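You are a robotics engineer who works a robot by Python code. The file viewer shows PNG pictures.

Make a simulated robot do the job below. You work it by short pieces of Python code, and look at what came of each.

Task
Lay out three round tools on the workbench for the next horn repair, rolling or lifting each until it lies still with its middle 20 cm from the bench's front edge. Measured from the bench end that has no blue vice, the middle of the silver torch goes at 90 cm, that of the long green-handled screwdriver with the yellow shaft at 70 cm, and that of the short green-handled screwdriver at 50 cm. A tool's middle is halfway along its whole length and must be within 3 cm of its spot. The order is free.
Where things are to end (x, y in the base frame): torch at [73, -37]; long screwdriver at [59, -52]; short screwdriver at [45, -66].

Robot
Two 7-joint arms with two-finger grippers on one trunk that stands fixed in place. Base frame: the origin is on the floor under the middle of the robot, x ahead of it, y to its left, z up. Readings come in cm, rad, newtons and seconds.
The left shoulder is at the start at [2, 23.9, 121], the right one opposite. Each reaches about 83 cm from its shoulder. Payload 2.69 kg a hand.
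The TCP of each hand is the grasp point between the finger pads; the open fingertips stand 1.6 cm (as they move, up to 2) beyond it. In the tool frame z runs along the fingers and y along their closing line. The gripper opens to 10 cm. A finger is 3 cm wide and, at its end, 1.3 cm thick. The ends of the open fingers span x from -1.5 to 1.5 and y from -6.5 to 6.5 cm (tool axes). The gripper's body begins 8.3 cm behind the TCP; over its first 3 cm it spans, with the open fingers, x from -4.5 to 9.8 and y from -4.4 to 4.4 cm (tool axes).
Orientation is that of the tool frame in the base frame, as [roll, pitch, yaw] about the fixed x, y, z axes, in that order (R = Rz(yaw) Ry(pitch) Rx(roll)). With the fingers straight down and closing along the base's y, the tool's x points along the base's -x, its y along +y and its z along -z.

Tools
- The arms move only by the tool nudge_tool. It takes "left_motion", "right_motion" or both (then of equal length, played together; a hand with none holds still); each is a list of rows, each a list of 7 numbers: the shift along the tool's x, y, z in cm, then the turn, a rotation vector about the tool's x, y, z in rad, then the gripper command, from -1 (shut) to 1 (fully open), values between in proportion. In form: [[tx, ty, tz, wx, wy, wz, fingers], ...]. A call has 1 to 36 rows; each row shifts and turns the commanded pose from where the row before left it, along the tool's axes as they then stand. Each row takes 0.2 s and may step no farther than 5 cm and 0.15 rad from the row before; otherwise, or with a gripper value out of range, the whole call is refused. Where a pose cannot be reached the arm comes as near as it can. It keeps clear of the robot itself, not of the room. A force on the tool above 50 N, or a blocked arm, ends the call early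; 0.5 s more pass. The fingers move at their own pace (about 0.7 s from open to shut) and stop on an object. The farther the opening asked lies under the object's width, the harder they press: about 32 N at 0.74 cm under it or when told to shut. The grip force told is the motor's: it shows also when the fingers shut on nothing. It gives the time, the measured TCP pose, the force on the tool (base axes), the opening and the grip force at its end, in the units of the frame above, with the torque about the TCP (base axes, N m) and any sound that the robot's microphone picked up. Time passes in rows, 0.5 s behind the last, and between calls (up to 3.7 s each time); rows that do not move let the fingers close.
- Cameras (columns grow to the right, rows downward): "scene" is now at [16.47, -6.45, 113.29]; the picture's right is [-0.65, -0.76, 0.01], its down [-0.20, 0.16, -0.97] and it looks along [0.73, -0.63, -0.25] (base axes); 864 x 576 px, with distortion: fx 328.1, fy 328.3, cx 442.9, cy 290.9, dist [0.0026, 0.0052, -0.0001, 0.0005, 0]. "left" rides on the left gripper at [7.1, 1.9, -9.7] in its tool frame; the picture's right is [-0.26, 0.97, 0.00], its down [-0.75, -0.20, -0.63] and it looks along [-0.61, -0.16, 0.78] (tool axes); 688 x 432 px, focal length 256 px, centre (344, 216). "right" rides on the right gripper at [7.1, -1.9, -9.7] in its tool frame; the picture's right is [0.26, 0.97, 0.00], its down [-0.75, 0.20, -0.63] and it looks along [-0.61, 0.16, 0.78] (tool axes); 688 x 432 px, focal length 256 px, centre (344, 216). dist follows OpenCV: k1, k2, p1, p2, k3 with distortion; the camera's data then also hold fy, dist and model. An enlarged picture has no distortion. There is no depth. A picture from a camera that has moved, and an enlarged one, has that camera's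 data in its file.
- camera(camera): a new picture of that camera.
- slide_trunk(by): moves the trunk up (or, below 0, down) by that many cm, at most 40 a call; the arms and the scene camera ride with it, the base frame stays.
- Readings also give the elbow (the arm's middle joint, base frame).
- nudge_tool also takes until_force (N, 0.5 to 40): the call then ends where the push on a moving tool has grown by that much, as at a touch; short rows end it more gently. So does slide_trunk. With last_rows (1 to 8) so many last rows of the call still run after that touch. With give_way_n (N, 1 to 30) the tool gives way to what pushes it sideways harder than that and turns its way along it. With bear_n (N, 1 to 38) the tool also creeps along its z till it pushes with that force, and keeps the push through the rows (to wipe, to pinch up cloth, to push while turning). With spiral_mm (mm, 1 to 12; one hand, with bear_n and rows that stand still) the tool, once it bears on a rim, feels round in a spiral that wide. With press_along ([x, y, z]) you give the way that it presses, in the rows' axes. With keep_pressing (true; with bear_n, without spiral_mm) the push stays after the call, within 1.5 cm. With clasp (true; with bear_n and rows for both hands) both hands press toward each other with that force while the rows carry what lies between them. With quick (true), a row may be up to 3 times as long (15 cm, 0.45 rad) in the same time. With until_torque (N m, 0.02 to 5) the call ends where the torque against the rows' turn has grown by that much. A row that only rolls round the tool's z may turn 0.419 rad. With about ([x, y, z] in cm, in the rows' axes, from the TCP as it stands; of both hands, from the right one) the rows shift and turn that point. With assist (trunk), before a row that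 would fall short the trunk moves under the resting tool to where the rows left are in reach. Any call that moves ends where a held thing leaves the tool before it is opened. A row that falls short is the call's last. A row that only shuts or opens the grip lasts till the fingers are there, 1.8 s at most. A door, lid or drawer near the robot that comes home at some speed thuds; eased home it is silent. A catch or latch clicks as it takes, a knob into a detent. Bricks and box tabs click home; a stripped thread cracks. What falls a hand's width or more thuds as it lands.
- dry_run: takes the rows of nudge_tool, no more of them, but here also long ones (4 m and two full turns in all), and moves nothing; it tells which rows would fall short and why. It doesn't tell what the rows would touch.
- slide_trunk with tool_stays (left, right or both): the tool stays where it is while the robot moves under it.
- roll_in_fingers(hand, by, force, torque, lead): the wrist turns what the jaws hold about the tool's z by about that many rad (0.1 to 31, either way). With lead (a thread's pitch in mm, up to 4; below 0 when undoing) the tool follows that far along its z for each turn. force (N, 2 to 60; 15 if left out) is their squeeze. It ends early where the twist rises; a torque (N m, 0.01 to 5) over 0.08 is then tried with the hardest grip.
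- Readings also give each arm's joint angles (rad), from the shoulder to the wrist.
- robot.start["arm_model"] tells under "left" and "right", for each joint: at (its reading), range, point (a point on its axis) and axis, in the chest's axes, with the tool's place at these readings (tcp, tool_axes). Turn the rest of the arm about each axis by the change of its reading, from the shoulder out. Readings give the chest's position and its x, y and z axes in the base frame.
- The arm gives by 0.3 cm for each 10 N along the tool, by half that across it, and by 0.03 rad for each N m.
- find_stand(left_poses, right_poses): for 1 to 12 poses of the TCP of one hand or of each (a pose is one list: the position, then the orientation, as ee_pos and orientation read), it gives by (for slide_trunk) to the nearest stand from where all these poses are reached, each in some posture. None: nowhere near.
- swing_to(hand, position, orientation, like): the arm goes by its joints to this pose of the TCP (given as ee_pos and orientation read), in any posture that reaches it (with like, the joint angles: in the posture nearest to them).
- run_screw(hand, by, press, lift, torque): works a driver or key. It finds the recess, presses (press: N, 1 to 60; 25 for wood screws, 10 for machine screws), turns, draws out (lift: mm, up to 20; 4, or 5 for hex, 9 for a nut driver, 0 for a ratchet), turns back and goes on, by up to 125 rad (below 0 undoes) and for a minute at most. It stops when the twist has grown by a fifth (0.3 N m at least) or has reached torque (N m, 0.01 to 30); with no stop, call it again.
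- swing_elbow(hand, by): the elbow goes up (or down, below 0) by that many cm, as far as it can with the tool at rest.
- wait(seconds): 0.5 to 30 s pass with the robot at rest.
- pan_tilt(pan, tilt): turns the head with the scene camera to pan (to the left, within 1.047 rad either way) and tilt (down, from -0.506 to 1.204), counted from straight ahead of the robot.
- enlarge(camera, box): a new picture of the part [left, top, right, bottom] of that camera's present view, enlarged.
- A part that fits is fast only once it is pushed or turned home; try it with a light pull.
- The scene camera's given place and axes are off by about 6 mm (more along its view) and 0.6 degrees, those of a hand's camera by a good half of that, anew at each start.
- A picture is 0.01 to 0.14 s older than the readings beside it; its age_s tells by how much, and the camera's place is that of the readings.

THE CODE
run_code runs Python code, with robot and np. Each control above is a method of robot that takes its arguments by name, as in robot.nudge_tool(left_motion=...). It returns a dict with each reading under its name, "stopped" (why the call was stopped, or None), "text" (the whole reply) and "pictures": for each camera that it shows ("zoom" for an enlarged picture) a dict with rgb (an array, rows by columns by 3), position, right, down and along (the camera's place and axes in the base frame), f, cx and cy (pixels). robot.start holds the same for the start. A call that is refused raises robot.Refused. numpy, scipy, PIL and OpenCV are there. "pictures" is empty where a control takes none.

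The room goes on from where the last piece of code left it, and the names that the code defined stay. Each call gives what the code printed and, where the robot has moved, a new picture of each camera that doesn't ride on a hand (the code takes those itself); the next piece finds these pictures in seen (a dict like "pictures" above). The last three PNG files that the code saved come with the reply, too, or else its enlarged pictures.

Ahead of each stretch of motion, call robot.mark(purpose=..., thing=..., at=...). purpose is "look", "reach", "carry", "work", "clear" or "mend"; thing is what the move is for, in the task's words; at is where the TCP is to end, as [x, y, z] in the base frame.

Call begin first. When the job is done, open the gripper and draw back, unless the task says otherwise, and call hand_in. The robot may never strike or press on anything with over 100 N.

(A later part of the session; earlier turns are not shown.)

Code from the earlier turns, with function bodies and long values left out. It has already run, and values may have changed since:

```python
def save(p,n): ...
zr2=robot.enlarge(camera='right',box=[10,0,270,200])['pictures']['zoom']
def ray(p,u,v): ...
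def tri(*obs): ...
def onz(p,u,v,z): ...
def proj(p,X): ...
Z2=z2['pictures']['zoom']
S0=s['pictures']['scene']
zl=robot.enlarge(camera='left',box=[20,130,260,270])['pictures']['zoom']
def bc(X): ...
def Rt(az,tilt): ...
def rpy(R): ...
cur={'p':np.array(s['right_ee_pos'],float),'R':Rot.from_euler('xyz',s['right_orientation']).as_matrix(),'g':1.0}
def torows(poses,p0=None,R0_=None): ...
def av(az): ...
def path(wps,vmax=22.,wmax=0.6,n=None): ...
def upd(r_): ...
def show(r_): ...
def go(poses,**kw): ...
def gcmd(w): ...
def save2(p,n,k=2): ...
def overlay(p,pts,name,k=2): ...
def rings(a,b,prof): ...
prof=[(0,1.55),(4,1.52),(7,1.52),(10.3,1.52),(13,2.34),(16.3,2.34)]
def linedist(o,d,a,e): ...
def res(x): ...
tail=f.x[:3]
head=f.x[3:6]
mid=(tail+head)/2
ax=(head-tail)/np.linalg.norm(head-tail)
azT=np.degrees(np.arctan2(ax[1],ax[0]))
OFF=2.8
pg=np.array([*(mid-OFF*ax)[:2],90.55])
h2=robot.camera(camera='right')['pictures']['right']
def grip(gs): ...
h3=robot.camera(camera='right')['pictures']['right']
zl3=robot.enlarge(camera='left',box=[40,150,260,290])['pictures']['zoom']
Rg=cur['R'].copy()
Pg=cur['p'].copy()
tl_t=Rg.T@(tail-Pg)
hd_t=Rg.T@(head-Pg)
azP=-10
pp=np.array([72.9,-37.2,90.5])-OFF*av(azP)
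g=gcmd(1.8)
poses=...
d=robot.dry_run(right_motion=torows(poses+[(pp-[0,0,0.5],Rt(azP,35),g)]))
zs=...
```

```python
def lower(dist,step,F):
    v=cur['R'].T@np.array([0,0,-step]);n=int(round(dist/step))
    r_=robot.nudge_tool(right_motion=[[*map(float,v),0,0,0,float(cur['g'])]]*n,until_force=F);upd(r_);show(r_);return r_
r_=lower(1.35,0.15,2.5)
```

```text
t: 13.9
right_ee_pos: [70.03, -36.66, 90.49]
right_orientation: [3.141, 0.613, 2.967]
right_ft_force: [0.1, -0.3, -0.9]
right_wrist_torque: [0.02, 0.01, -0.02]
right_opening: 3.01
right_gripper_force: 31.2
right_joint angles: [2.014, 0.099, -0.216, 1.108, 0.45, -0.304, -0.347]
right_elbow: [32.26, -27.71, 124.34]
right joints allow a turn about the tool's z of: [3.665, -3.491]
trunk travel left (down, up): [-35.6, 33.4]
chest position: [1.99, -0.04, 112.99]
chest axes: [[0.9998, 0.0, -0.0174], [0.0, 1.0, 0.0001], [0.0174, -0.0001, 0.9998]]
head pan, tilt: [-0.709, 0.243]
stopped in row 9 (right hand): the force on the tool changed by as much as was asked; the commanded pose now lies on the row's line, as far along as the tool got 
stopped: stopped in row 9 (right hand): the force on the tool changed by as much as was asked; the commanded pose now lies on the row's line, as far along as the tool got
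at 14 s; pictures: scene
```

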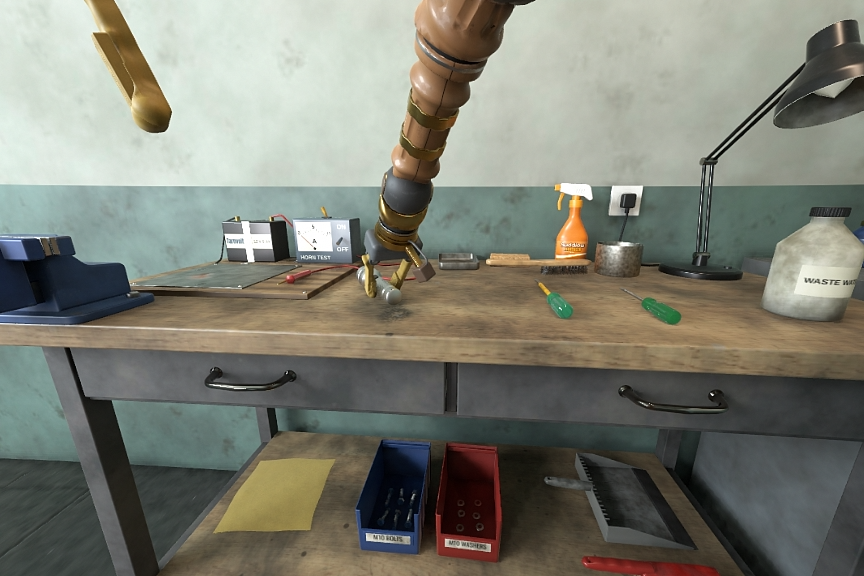

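```python
t2=cur['p']+cur['R']@tl_t;hd2=cur['p']+cur['R']@hd_t;print('torch mid',(t2+hd2)/2)
robot.mark(purpose='clear',thing='silver torch',at=[float(x) for x in cur['p'].round(1)])
r_=grip([gcmd(3.6),gcmd(6)])
h5=robot.camera(camera='right')['pictures']['right'];overlay(h5,rings(t2,hd2,prof),'o1.png')
Ltip=onz(zr2,261,385,88.2);Lb=onz(zr2,482,226,89.2);print(Ltip,Lb,np.linalg.norm(Ltip-Lb),onz(zl,134,340,88.2),onz(zl,93,86,89.2))
print('handle front',onz(zr2,392,291,89.0),'dia',np.linalg.norm(onz(zr2,440,229,89.1)-onz(zr2,462,265,89.1)))
profL=[(0.3,1.0),(2,1.4),(6.5,1.4),(9.8,1.3),(20,0.4),(25,0.1)]
zl4=robot.enlarge(camera='left',box=[0,110,150,260])['pictures']['zoom'];overlay(zl4,rings(Lb,Ltip,profL),'o3.png')
```

```text
torch mid [ 72.85637445 -37.14658089  89.82812547]
t: 14.9
right_ee_pos: [69.98, -36.69, 90.44]
right_orientation: [-3.14, 0.607, 2.963]
right_ft_force: [0.2, -0.2, 0.2]
right_mean force: [0.3, -0.05, -0.13]
right_wrist_torque: [-0.02, -0.01, -0.02]
right_opening: 5.95
right_gripper_force: 0.0
right_joint angles: [2.012, 0.096, -0.223, 1.105, 0.45, -0.309, -0.339]
right_elbow: [32.35, -27.45, 123.99]
right joints allow a turn about the tool's z of: [3.665, -3.491]
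trunk travel left (down, up): [-35.6, 33.4]
chest position: [1.99, -0.03, 112.99]
chest axes: [[0.9998, 0.0, -0.0174], [0.0, 1.0, 0.0], [0.0174, 0.0, 0.9998]]
head pan, tilt: [-0.709, 0.243] 
stopped: None
[ 58.96437691 -69.65075632  88.2       ] [ 41.2424939  -51.70882123  89.2       ] 25.23842649623557 [ 59.35144025 -69.8747857   88.2       ] [ 41.74380053 -51.46973476  89.2       ]
handle front [ 47.54455784 -58.07255694  89.        ] dia 2.4836661819020125
at 15 s; pictures: scene, o1.png, o3.png
```

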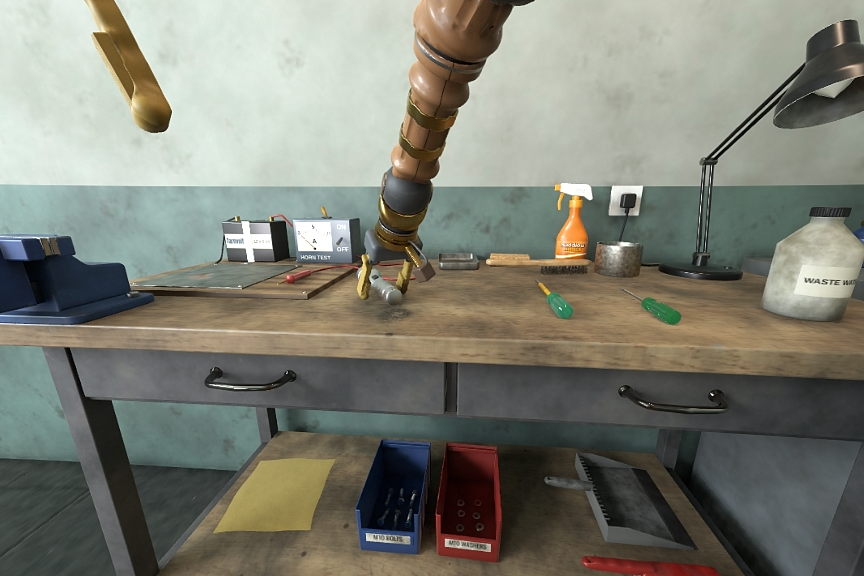

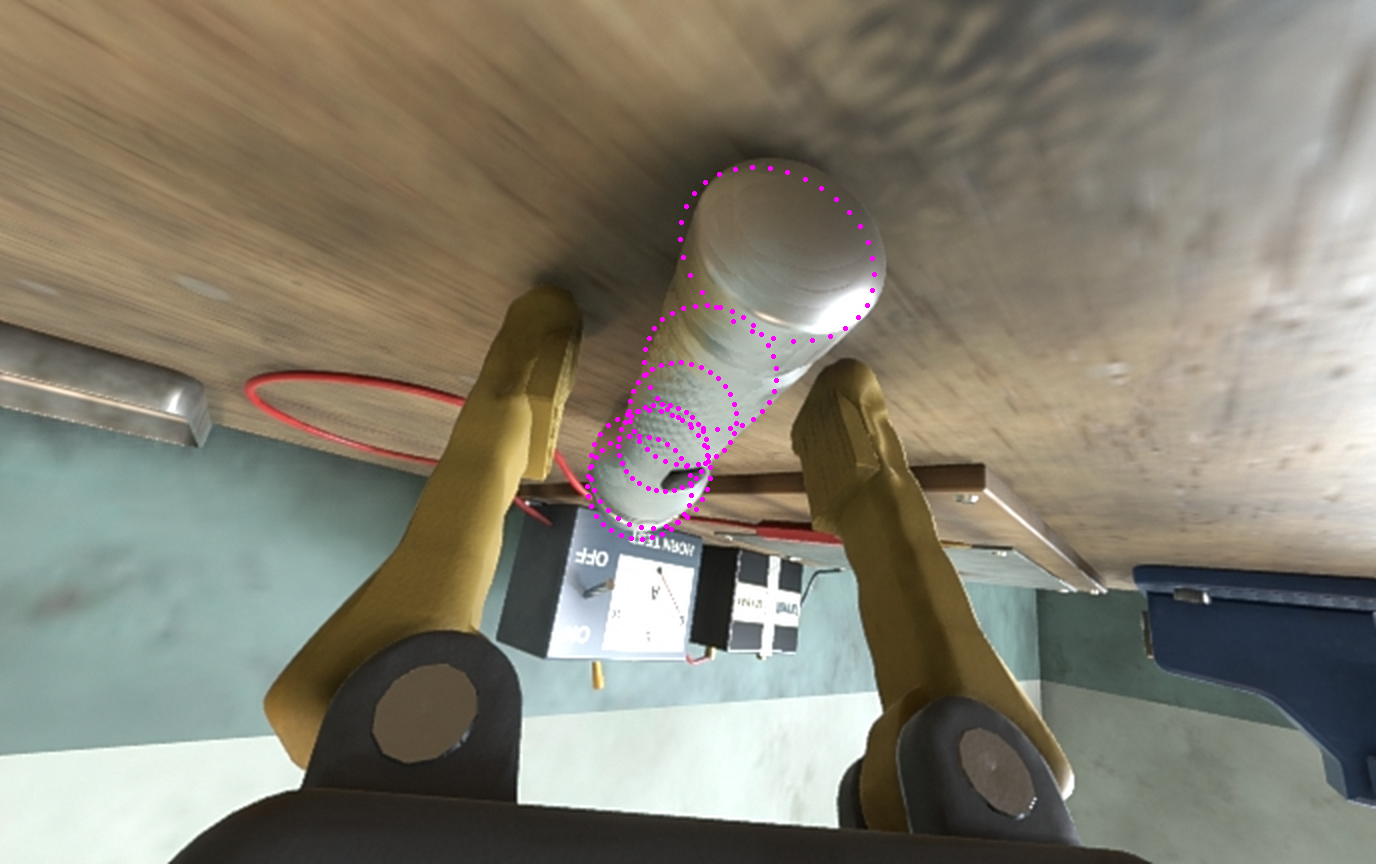

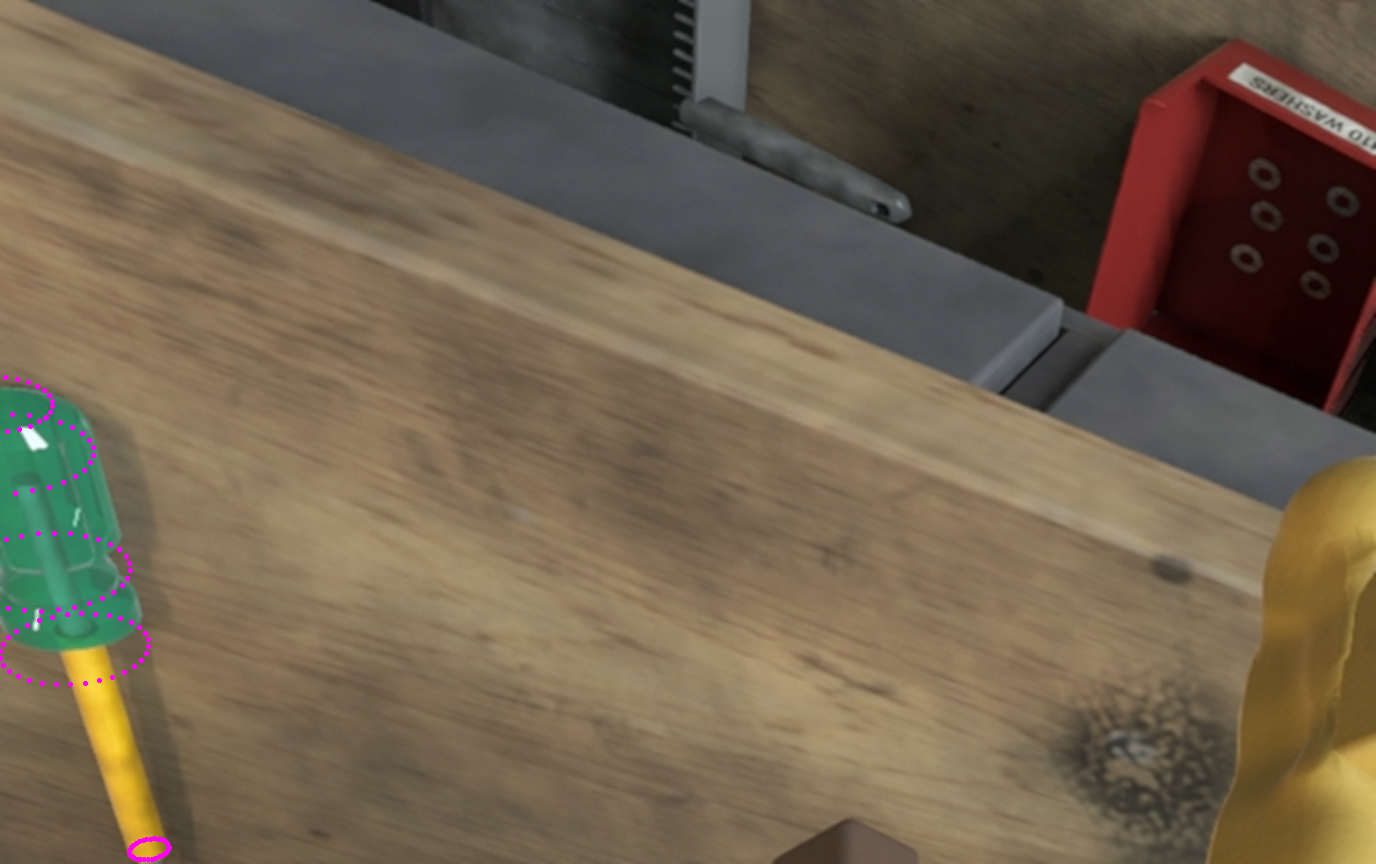

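```python
Lb=np.array([41.35,-51.65,89.2]);Ltip=np.array([59.1,-69.7,88.2]);azL=np.degrees(np.arctan2(*(Ltip-Lb)[1::-1]))
gl=Lb+4.5*av(azL);gl[2]=90.05
g=gcmd(6)
poses=path([(cur['p'],azP,35,g),(cur['p']-2.5*av(azP)+[0,0,5.5],azP,33,g),(np.array([56,-45.5,98.5]),-28,16,g),(gl+[0,0,5.5],azL,0,g)],vmax=20,wmax=0.55)
d=robot.dry_run(right_motion=torows(poses));print(d['text'],len(poses),azL,gl)
robot.mark(purpose='reach',thing='long green-handled screwdriver',at=[float(x) for x in gl.round(1)])
r_=go(poses)
h6=robot.camera(camera='right')['pictures']['right'];overlay(h6,[Lb,Ltip],'o1.png')
zl5=robot.enlarge(camera='left',box=[0,160,300,360])['pictures']['zoom'];overlay(zl5,[Lb,Ltip,t2,hd2],'o3.png')
```

```text
every row is in reach 13 -45.4801209923305 [ 44.50520509 -54.8585325   90.05      ]
t: 18.1
right_ee_pos: [44.66, -55.17, 95.27]
right_orientation: [3.135, 0.007, 2.354]
right_ft_force: [-0.4, 0.2, 0.6]
right_wrist_torque: [0.02, -0.01, -0.01]
right_opening: 5.95
right_gripper_force: 0.0
right_joint angles: [2.325, 0.318, -0.667, 1.401, 0.386, -0.93, -0.124]
right_elbow: [25.5, -35.78, 132.24]
right joints allow a turn about the tool's z of: [3.491, -3.665]
trunk travel left (down, up): [-35.6, 33.4]
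chest position: [1.97, -0.03, 113.01]
chest axes: [[0.9999, 0.0, -0.0173], [0.0, 1.0, 0.0], [0.0173, 0.0, 0.9999]]
head pan, tilt: [-0.709, 0.243] 
stopped: None
aim [ 44.51 -54.86  95.55] rot err [ 0.     0.01  -0.006]
at 18 s; pictures: scene, o1.png, o3.png
```

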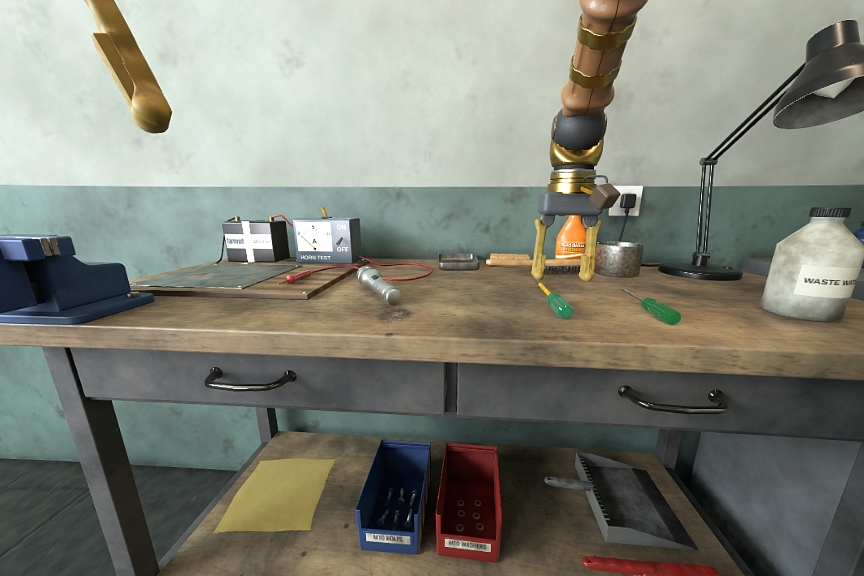

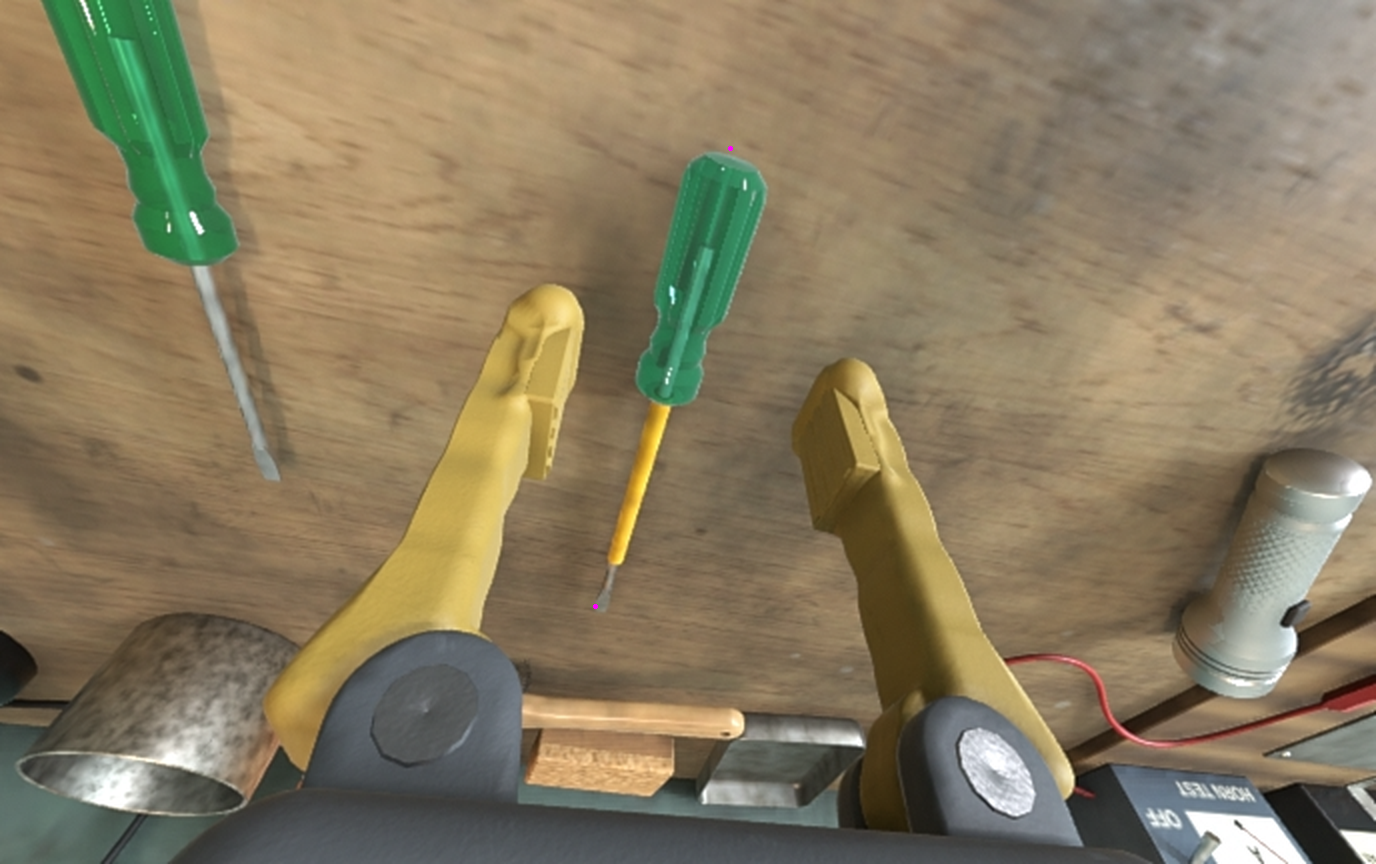

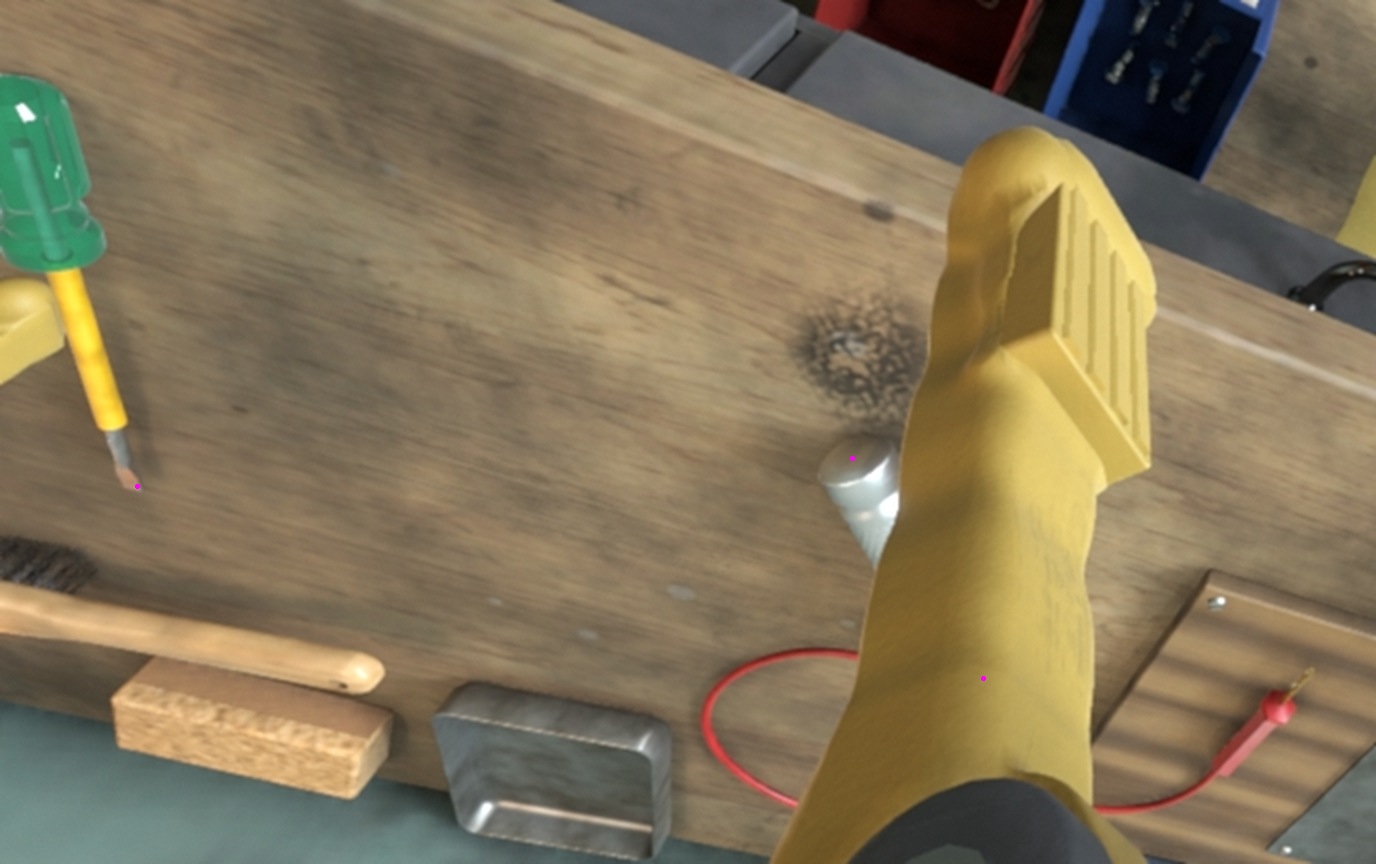

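```python
print('tip',tri((h6,600/2,611/2),(zr2,261,385),(zl5,132/2,489/2)))
print('yend',tri((h6,616/2,563/2),(zr2,298,358),(zl5,113/2,428/2)))
print('butt',tri((h6,729/2,161/2),(zr2,482,226),(zl,93,86)))
for z in (88.8,89.1):
    print(z,'butt',onz(h6,729/2,161/2,z))
    for a,b in(((680,190),(761,212)),((657,295),(727,314)),((638,372),(702,389))):
        A=onz(h6,a[0]/2,a[1]/2,z);B=onz(h6,b[0]/2,b[1]/2,z);print((A+B)/2,np.linalg.norm(A-B))
print('short tip',tri((h6,273/2,479/2),(zr2,86,144)),'shaft start',tri((h6,201/2,266/2),(zr2,176,46)))
print('dark spot',tri((h6,701/2,531/2),(zl5,240/2,409/2)))
print('torch',onz(h6,1317/2,473/2,89.35),onz(h6,1232/2,655/2,90.2),t2,hd2)
```

```text
tip (array([ 58.83, -69.25,  88.64]), [0.17, 0.2, 0.06])
yend (array([ 55.42, -65.75,  88.74]), [0.21, 0.25, 0.06])
butt (array([ 41.63, -51.88,  88.79]), [0.07, 0.23, 0.18])
88.8 butt [ 41.69218243 -51.84886179  88.8       ]
[ 42.54270025 -52.5564697   88.8       ] 2.546802289394293
[ 45.0149562 -54.9689831  88.8      ] 2.5065088056296863
[ 47.29345372 -57.24689697  88.8       ] 2.5489447990371015
89.1 butt [ 41.62702886 -51.8385823   89.1       ]
[ 42.46190257 -52.53317473  89.1       ] 2.499957366842591
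[ 44.88868478 -54.90131327  89.1       ] 2.460405026249621
[ 47.12527247 -57.13732805  89.1       ] 2.502060467969596
short tip (array([ 42.85, -75.56,  88.49]), [0.06, 0.06]) shaft start (array([ 35.81, -68.28,  88.66]), [0.08, 0.08])
dark spot (array([ 56.53, -61.06,  87.86]), [0.06, 0.06])
torch [ 65.24946512 -35.41672548  89.35      ] [ 80.3394124  -37.99791088  90.2       ] [ 64.86921484 -35.74073217  89.33297278] [ 80.84353407 -38.55242962  90.32327815]
at 18 s; pictures: none, as the robot has not moved
```

```python
Lb=np.array([41.68,-51.77,88.8]);Ltip=np.array([58.85,-69.2,88.65]);azL=-45.2
gl=np.array([44.7,-54.75,89.9]);offL=np.linalg.norm(((Lb+Ltip)/2-gl)[:2]);print(offL)
robot.mark(purpose='reach',thing='long green-handled screwdriver',at=[float(x) for x in gl.round(1)])
r_=go(path([(cur['p'],azL,0,gcmd(6)),(gl,azL,0,gcmd(5))],vmax=8))
h7=robot.camera(camera='right')['pictures']['right'];overlay(h7,[Lb,Ltip],'o1.png')
def greenfrac(p,X):
    u,v=proj(p,X).astype(int);c=p['rgb'][v-4:v+5,u-4:u+5].astype(int);return float(((c[...,1]-c[...,0])>25).mean())
gf=greenfrac(h7,[44.7,-54.75,88.8]);print('green',gf)
if gf>0.6 and abs(r_['right_ft_force'][2])<3:
    r_=grip([gcmd(1.3)])
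    h8=robot.camera(camera='right')['pictures']['right'];overlay(h8,[Lb,Ltip],'o2.png')
zs=robot.enlarge(camera='scene',box=[490,250,640,350])['pictures']['zoom'];save(zs,'o3.png')
```

```text
7.991210796869268
t: 19.9
right_ee_pos: [44.73, -54.61, 89.97]
right_orientation: [-3.139, -0.001, 2.347]
right_ft_force: [-0.5, 0.0, 0.5]
right_wrist_torque: [-0.03, 0.0, 0.04]
right_opening: 4.95
right_gripper_force: 0.1
right_joint angles: [2.222, 0.346, -0.607, 1.407, 0.407, -0.831, -0.117]
right_elbow: [27.1, -36.35, 128.9]
right joints allow a turn about the tool's z of: [3.491, -3.665]
trunk travel left (down, up): [-35.6, 33.4]
chest position: [1.97, -0.04, 113.01]
chest axes: [[0.9999, 0.0, -0.0173], [0.0, 1.0, 0.0001], [0.0173, -0.0001, 0.9999]]
head pan, tilt: [-0.709, 0.243] 
stopped: None
aim [ 44.7  -54.75  89.9 ] rot err [ 0.001 -0.003  0.006]
green 1.0
t: 20.7
right_ee_pos: [44.67, -54.7, 90.0]
right_orientation: [-3.139, -0.003, 2.347]
right_ft_force: [0.1, -0.5, -0.3]
right_mean force: [-0.09, 0.0, 0.14]
right_wrist_torque: [0.03, 0.02, 0.01]
right_opening: 2.34
right_gripper_force: 29.2
right_joint angles: [2.222, 0.347, -0.609, 1.407, 0.405, -0.831, -0.119]
right_elbow: [27.1, -36.35, 128.9]
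right joints allow a turn about the tool's z of: [3.491, -3.665]
trunk travel left (down, up): [-35.6, 33.4]
chest position: [1.98, -0.04, 113.01]
chest axes: [[0.9998, 0.0, -0.0173], [0.0, 1.0, 0.0001], [0.0173, -0.0001, 0.9998]]
head pan, tilt: [-0.709, 0.243] 
stopped: None
at 21 s; pictures: scene, o1.png, o2.png, o3.png
```

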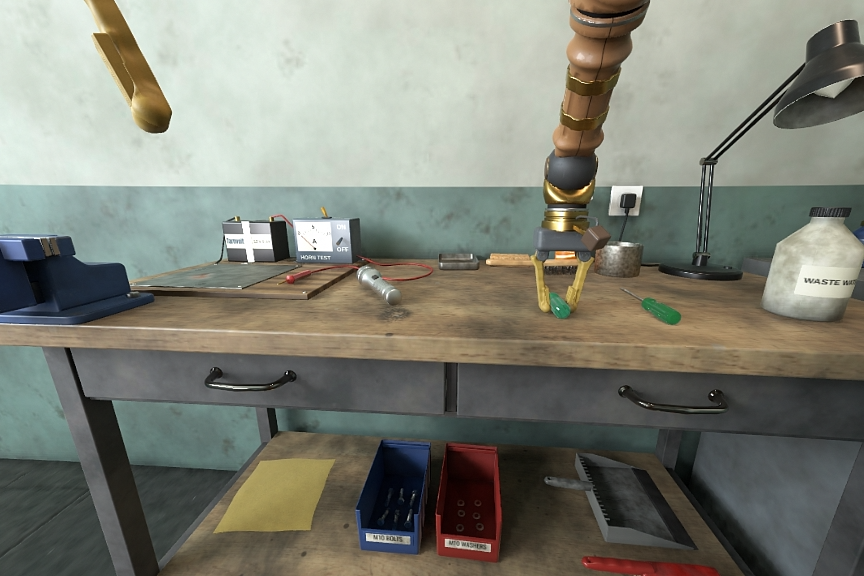

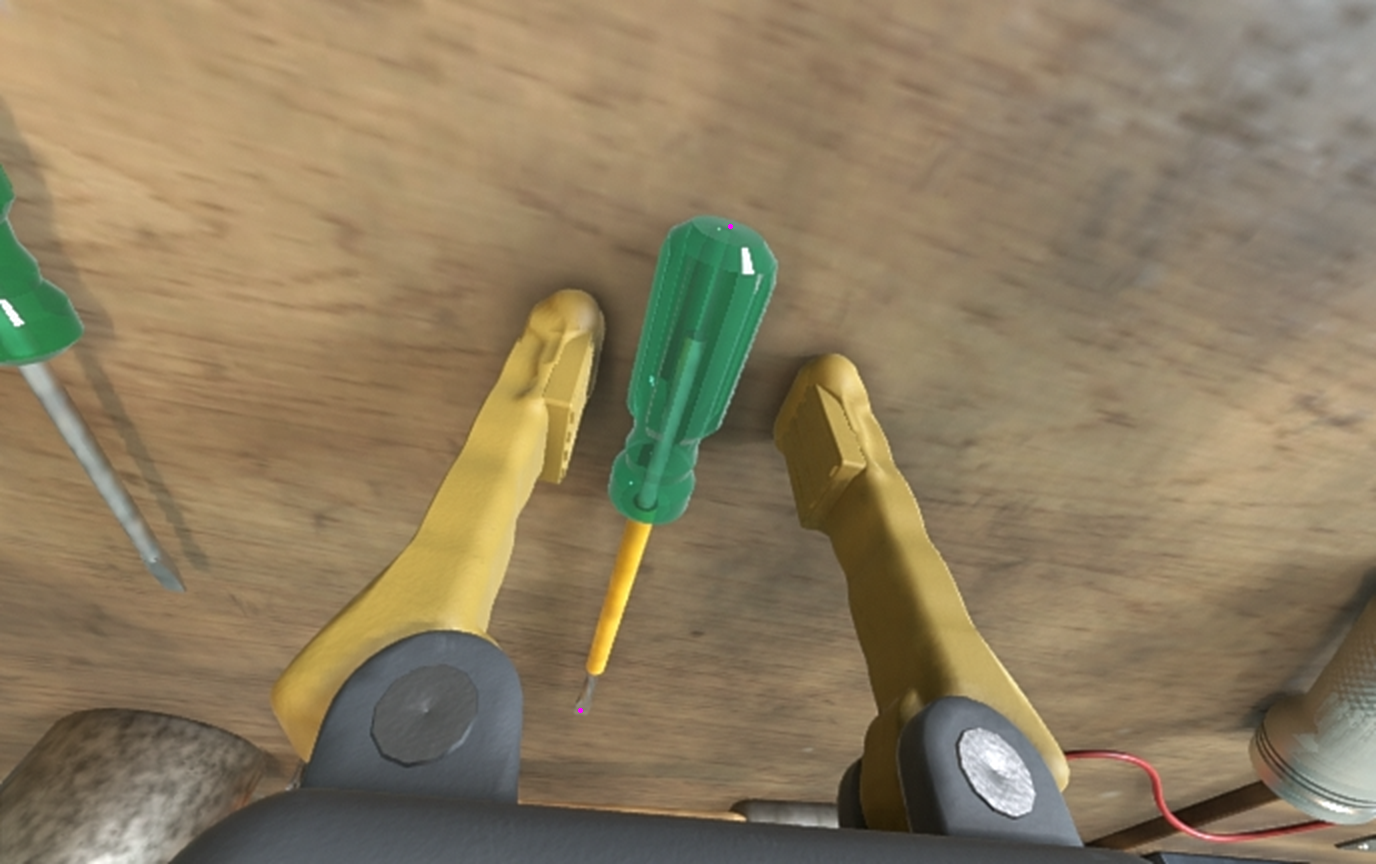

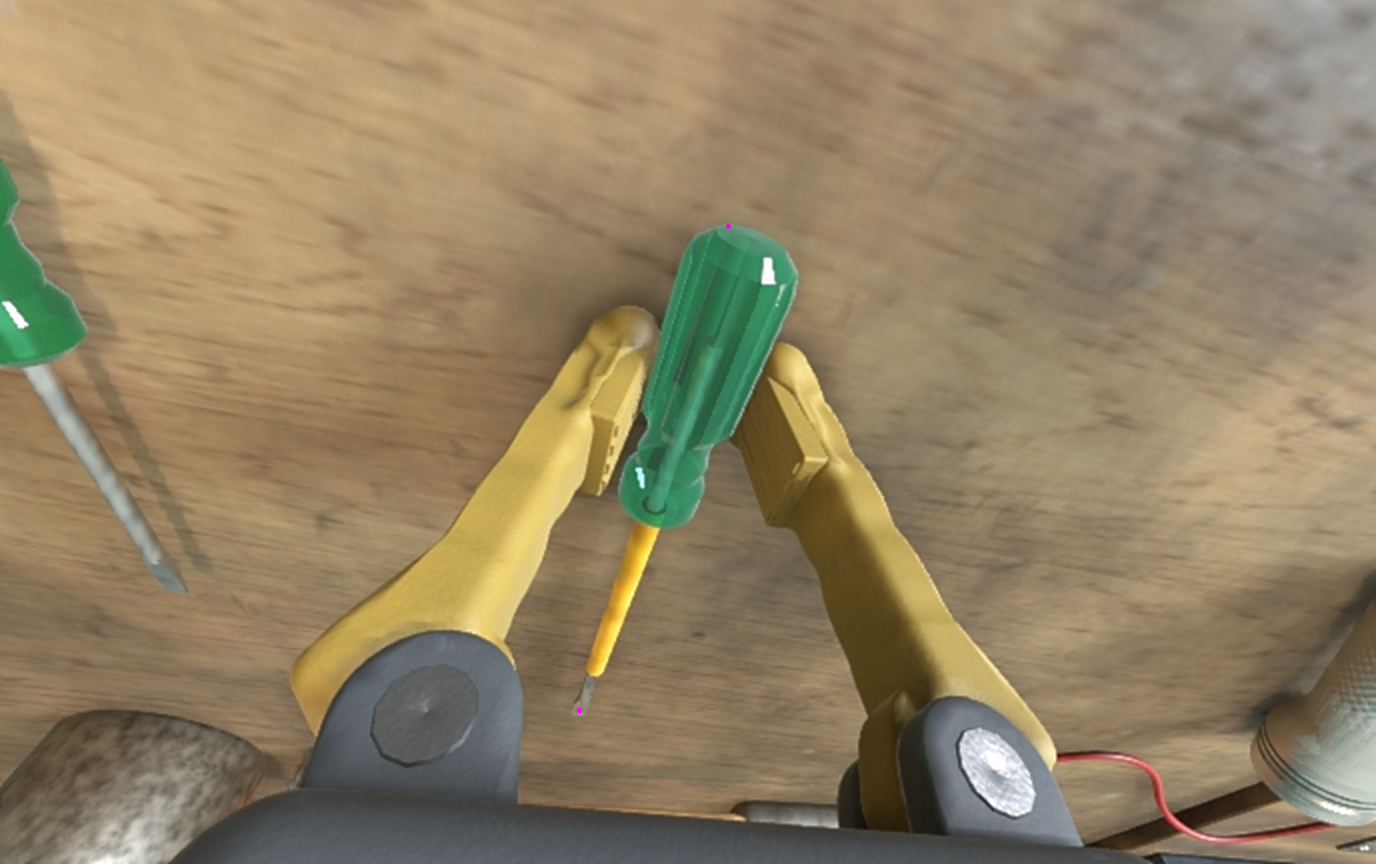

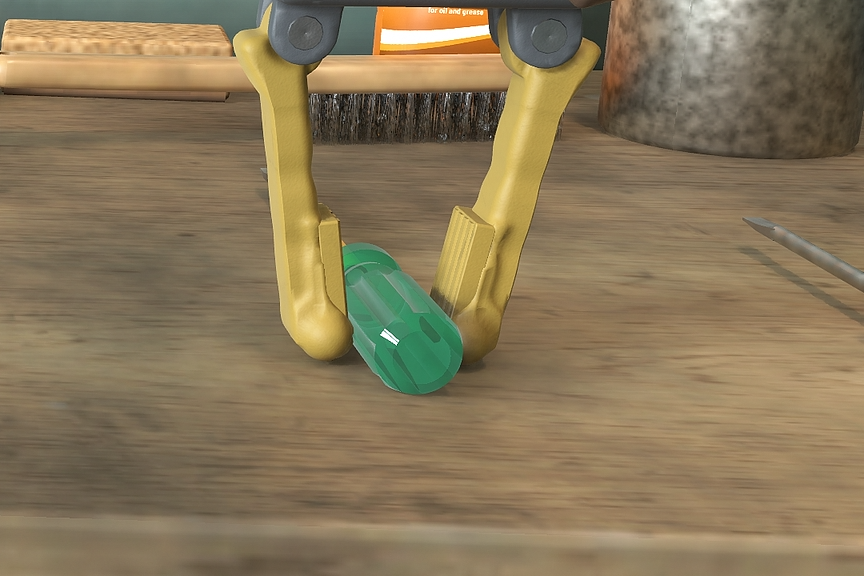

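```python
Lb2=onz(h8,742/2,239/2,88.85)
Rg=cur['R'].copy();Pg=cur['p'].copy();lb_t=Rg.T@(Lb2-Pg);lt_t=Rg.T@(Ltip-Pg);print(lb_t,lt_t)
azQ=-44.5;g=cur['g']
pl=np.array([59,-51.8,0])-Rt(azQ,0)@((lb_t+lt_t)/2);pl[2]=Pg[2];print(pl)
poses=path([(cur['p'],azL,0,g),(cur['p']+[0.6,0.6,2.8],azL,0,g),(pl+[-0.6,-0.6,2.8],azQ,0,g),(pl+[0,0,0.6],azQ,0,g)],vmax=12)
robot.mark(purpose='carry',thing='long green-handled screwdriver',at=[float(x) for x in pl.round(1)])
r_=go(poses)
h9=robot.camera(camera='right')['pictures']['right'];overlay(h9,[cur['p']+cur['R']@lb_t,cur['p']+cur['R']@lt_t,t2,hd2],'o1.png')
```

```text
[4.02984547 0.2773258  1.16137964] [-20.28500445  -0.03646215   1.28924975]
[ 53.1185885  -46.18920229  90.        ]
t: 23.2
right_ee_pos: [53.03, -46.04, 90.72]
right_orientation: [3.141, 0.002, 2.366]
right_ft_force: [0.4, 1.0, -1.5]
right_wrist_torque: [0.03, 0.02, 0.0]
right_opening: 2.34
right_gripper_force: 29.7
right_joint angles: [2.121, 0.175, -0.508, 1.243, 0.44, -0.935, 0.091]
right_elbow: [30.16, -31.08, 127.09]
right joints allow a turn about the tool's z of: [3.142, -3.665]
trunk travel left (down, up): [-35.6, 33.4]
chest position: [1.98, -0.04, 113.01]
chest axes: [[0.9998, 0.0, -0.0174], [0.0, 1.0, 0.0001], [0.0174, -0.0001, 0.9998]]
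head pan, tilt: [-0.709, 0.243] 
stopped: None
aim [ 53.12 -46.19  90.6 ] rot err [ 0.001  0.002 -0.001]
at 23 s; pictures: scene, o1.png
```

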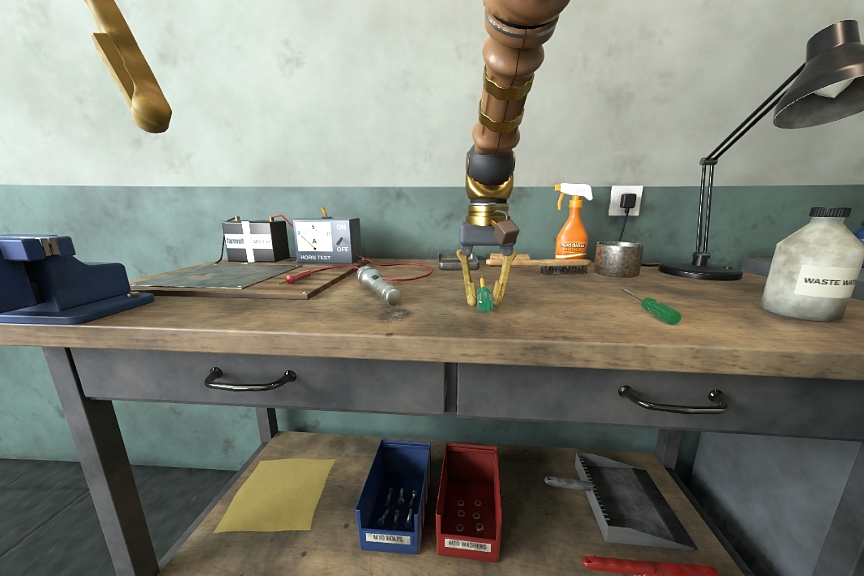

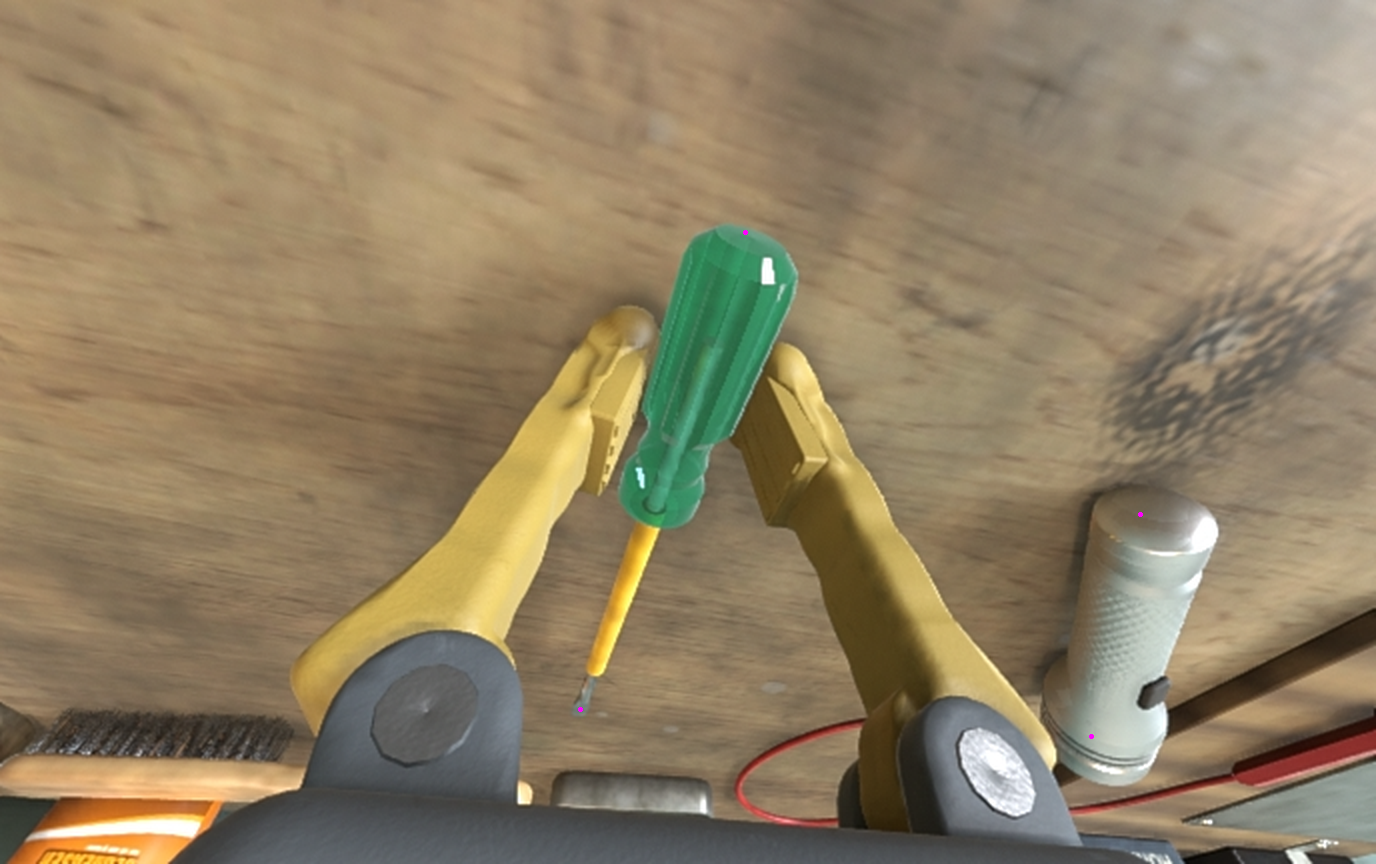

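```python
r_=lower(1.2,0.15,2.5)
if r_['stopped'] and cur['p'][2]<90.2:
    lb3=cur['p']+cur['R']@lb_t;lt3=cur['p']+cur['R']@lt_t;print('mid',(lb3+lt3)/2)
    robot.mark(purpose='clear',thing='long green-handled screwdriver',at=[float(x) for x in cur['p'].round(1)])
    r_=grip([gcmd(3.0),gcmd(5.5)])
    h10=robot.camera(camera='right')['pictures']['right'];overlay(h10,[lb3,lt3,t2,hd2],'o1.png')
# short screwdriver
St=np.array([42.85,-75.56,88.5]);Ss=np.array([35.81,-68.28,88.66])
print(tri((h6,273/2,479/2),(zr2,86,144),(h7,177/2,590/2)),tri((h6,201/2,266/2),(zr2,176,46),(h7,31/2,365/2)))
for z in (88.9,):
    print('scene',onz(Z2,508,170,z),onz(Z2,613,258,z),onz(Z2,751,373,z),'| long',onz(Z2,114,111,z),onz(Z2,254,341,z))
    for a,b in(((46,2),(176,2)),((100,128),(207,135)),((134,218),(236,240))):
        A=onz(h6,a[0]/2,a[1]/2,z);B=onz(h6,b[0]/2,b[1]/2,z);print(bc(A),bc(B))
print(bc(St),bc(Ss))
```

```text
t: 25.2
right_ee_pos: [53.07, -46.0, 90.03]
right_orientation: [-3.141, 0.0, 2.367]
right_ft_force: [0.5, 0.6, 0.6]
right_wrist_torque: [-0.03, -0.02, -0.01]
right_opening: 2.34
right_gripper_force: 29.4
right_joint angles: [2.105, 0.178, -0.501, 1.236, 0.44, -0.929, 0.093]
right_elbow: [30.41, -31.03, 126.71]
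right joints allow a turn about the tool's z of: [3.142, -3.84]
trunk travel left (down, up): [-35.7, 33.3]
chest position: [1.97, -0.04, 113.01]
chest axes: [[0.9999, 0.0, -0.0173], [0.0, 1.0, 0.0001], [0.0173, -0.0001, 0.9999]]
head pan, tilt: [-0.709, 0.243]
stopped in row 8 (right hand): the force on the tool changed by as much as was asked; the commanded pose now lies on the row's line, as far along as the tool got 
stopped: stopped in row 8 (right hand): the force on the tool changed by as much as was asked; the commanded pose now lies on the row's line, as far along as the tool got
mid [ 58.96255494 -51.59907797  88.80461415]
t: 26.9
right_ee_pos: [53.04, -46.03, 90.03]
right_orientation: [-3.138, -0.004, 2.367]
right_ft_force: [-1.2, -0.9, 1.4]
right_mean force: [-0.61, -0.25, 0.71]
right_wrist_torque: [0.02, -0.06, 0.01]
right_opening: 5.45
right_gripper_force: 0.0
right_joint angles: [2.103, 0.18, -0.503, 1.23, 0.44, -0.934, 0.094]
right_elbow: [30.54, -31.17, 126.67]
right joints allow a turn about the tool's z of: [3.142, -3.84]
trunk travel left (down, up): [-35.7, 33.3]
chest position: [1.96, -0.03, 113.01]
chest axes: [[0.9999, 0.0, -0.0171], [0.0, 1.0, 0.0], [0.0171, 0.0, 0.9999]]
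head pan, tilt: [-0.709, 0.243] 
stopped: None
(array([ 42.75, -75.13,  88.91]), [0.09, 0.12, 0.1]) (array([ 35.8 , -68.02,  89.01]), [0.14, 0.07, 0.08])
scene [ 42.29166275 -77.30305671  88.9       ] [ 35.57287797 -70.46052628  88.9       ] [ 29.06131371 -63.86610266  88.9       ] | long [ 58.1653074  -70.59919191  88.9       ] [ 40.70067241 -53.26310925  88.9       ]
[40.8  8.3] [43.9  7.5]
[40.9 11. ] [43.6 10.5]
[40.8 13.4] [43.5 13.4]
[41.6 25. ] [41.9 14.9]
at 27 s; pictures: scene, o1.png
```

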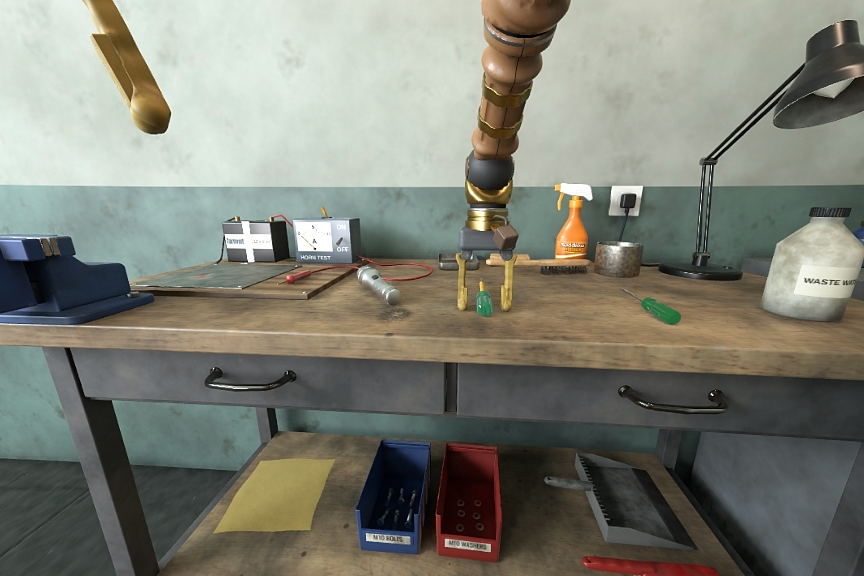

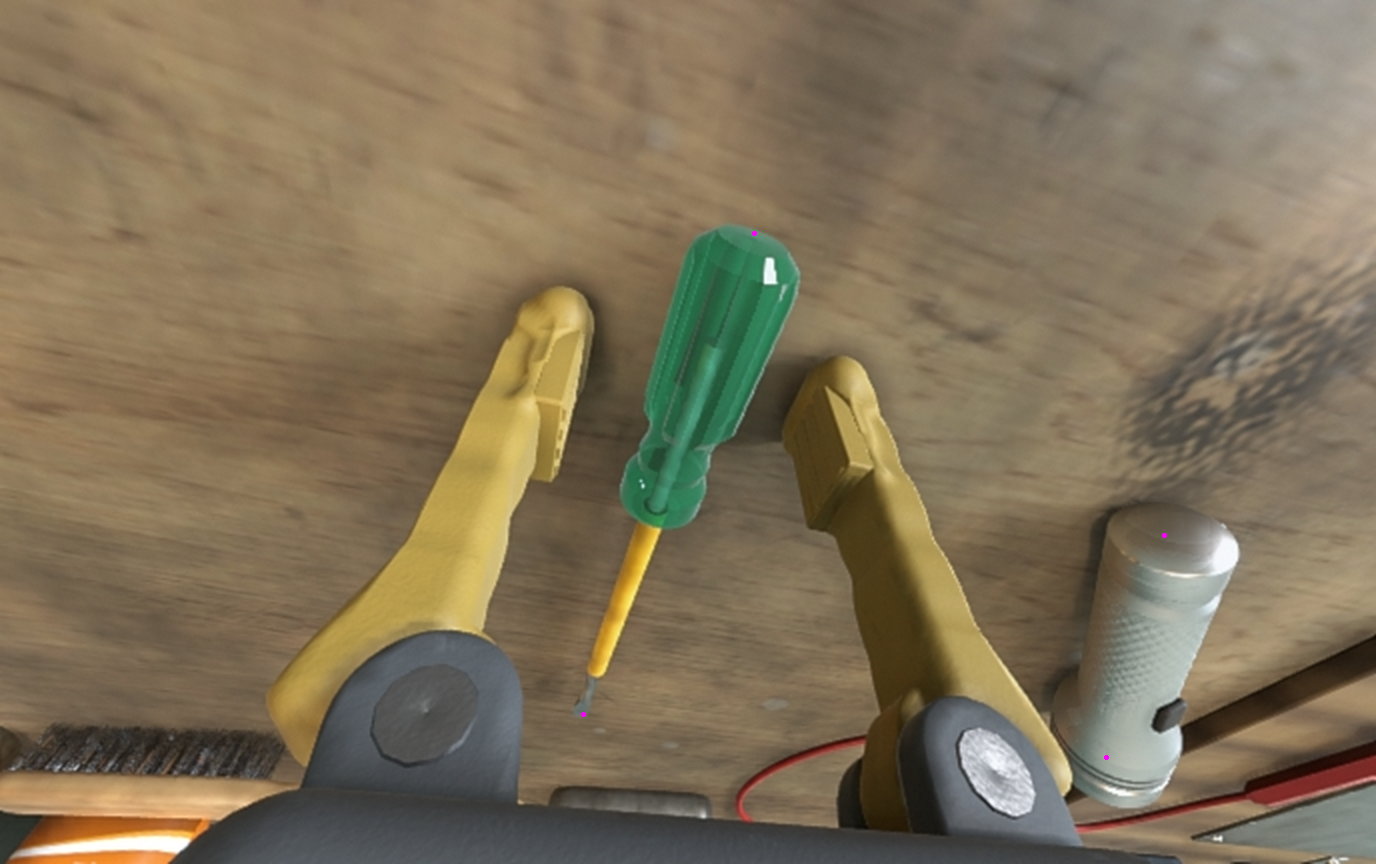

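```python
S1=seen['scene']
sh=tri((S0,763,169),(S1,773,121));print('shade',sh,'lamp joint',tri((S0,702,195),(S1,709,161)))
azS=-45.8;gs=np.array([32.25,-64.25,90.05])
poses=path([(cur['p'],azQ,0,gcmd(5.5)),(cur['p']+[-0.3,-0.3,4.5],azQ,0,gcmd(5.5)),((cur['p']+gs)/2+[0,0,6.5],-45,0,gcmd(6)),(gs+[0,0,5.5],azS,0,gcmd(6.5))],vmax=18)
d=robot.dry_run(right_motion=torows(poses));print(d['text'],len(poses))
if sh[0][1]<-80 and 'every row' in d['text']:
    robot.mark(purpose='reach',thing='short green-handled screwdriver',at=[float(x) for x in gs.round(1)])
    r_=go(poses)
    h11=robot.camera(camera='right')['pictures']['right'];overlay(h11,[[42.75,-75.2,88.9],[35.8,-68.1,89],[29.1,-61.1,89],lb3,lt3],'o1.png')
```

```text
shade (array([ 27.25, -92.5 , 120.14]), [0.06, 0.06]) lamp joint (array([  39.49, -111.81,  116.32]), [0.08, 0.08])
every row is in reach 13
t: 30.0
right_ee_pos: [32.47, -64.3, 95.32]
right_orientation: [3.138, 0.002, 2.345]
right_ft_force: [1.6, 0.5, 0.3]
right_wrist_torque: [0.0, 0.02, 0.02]
right_opening: 6.57
right_gripper_force: 0.1
right_joint angles: [2.517, 0.543, -0.864, 1.497, 0.253, -0.86, -0.339]
right_elbow: [19.05, -42.55, 133.35]
right joints allow a turn about the tool's z of: [3.84, -3.316]
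trunk travel left (down, up): [-35.7, 33.3]
chest position: [1.97, -0.04, 113.03]
chest axes: [[0.9999, 0.0, -0.0172], [0.0, 1.0, 0.0001], [0.0172, -0.0001, 0.9999]]
head pan, tilt: [-0.709, 0.243] 
stopped: None
aim [ 32.25 -64.25  95.55] rot err [-0.001  0.004 -0.003]
at 30 s; pictures: scene, o1.png
```

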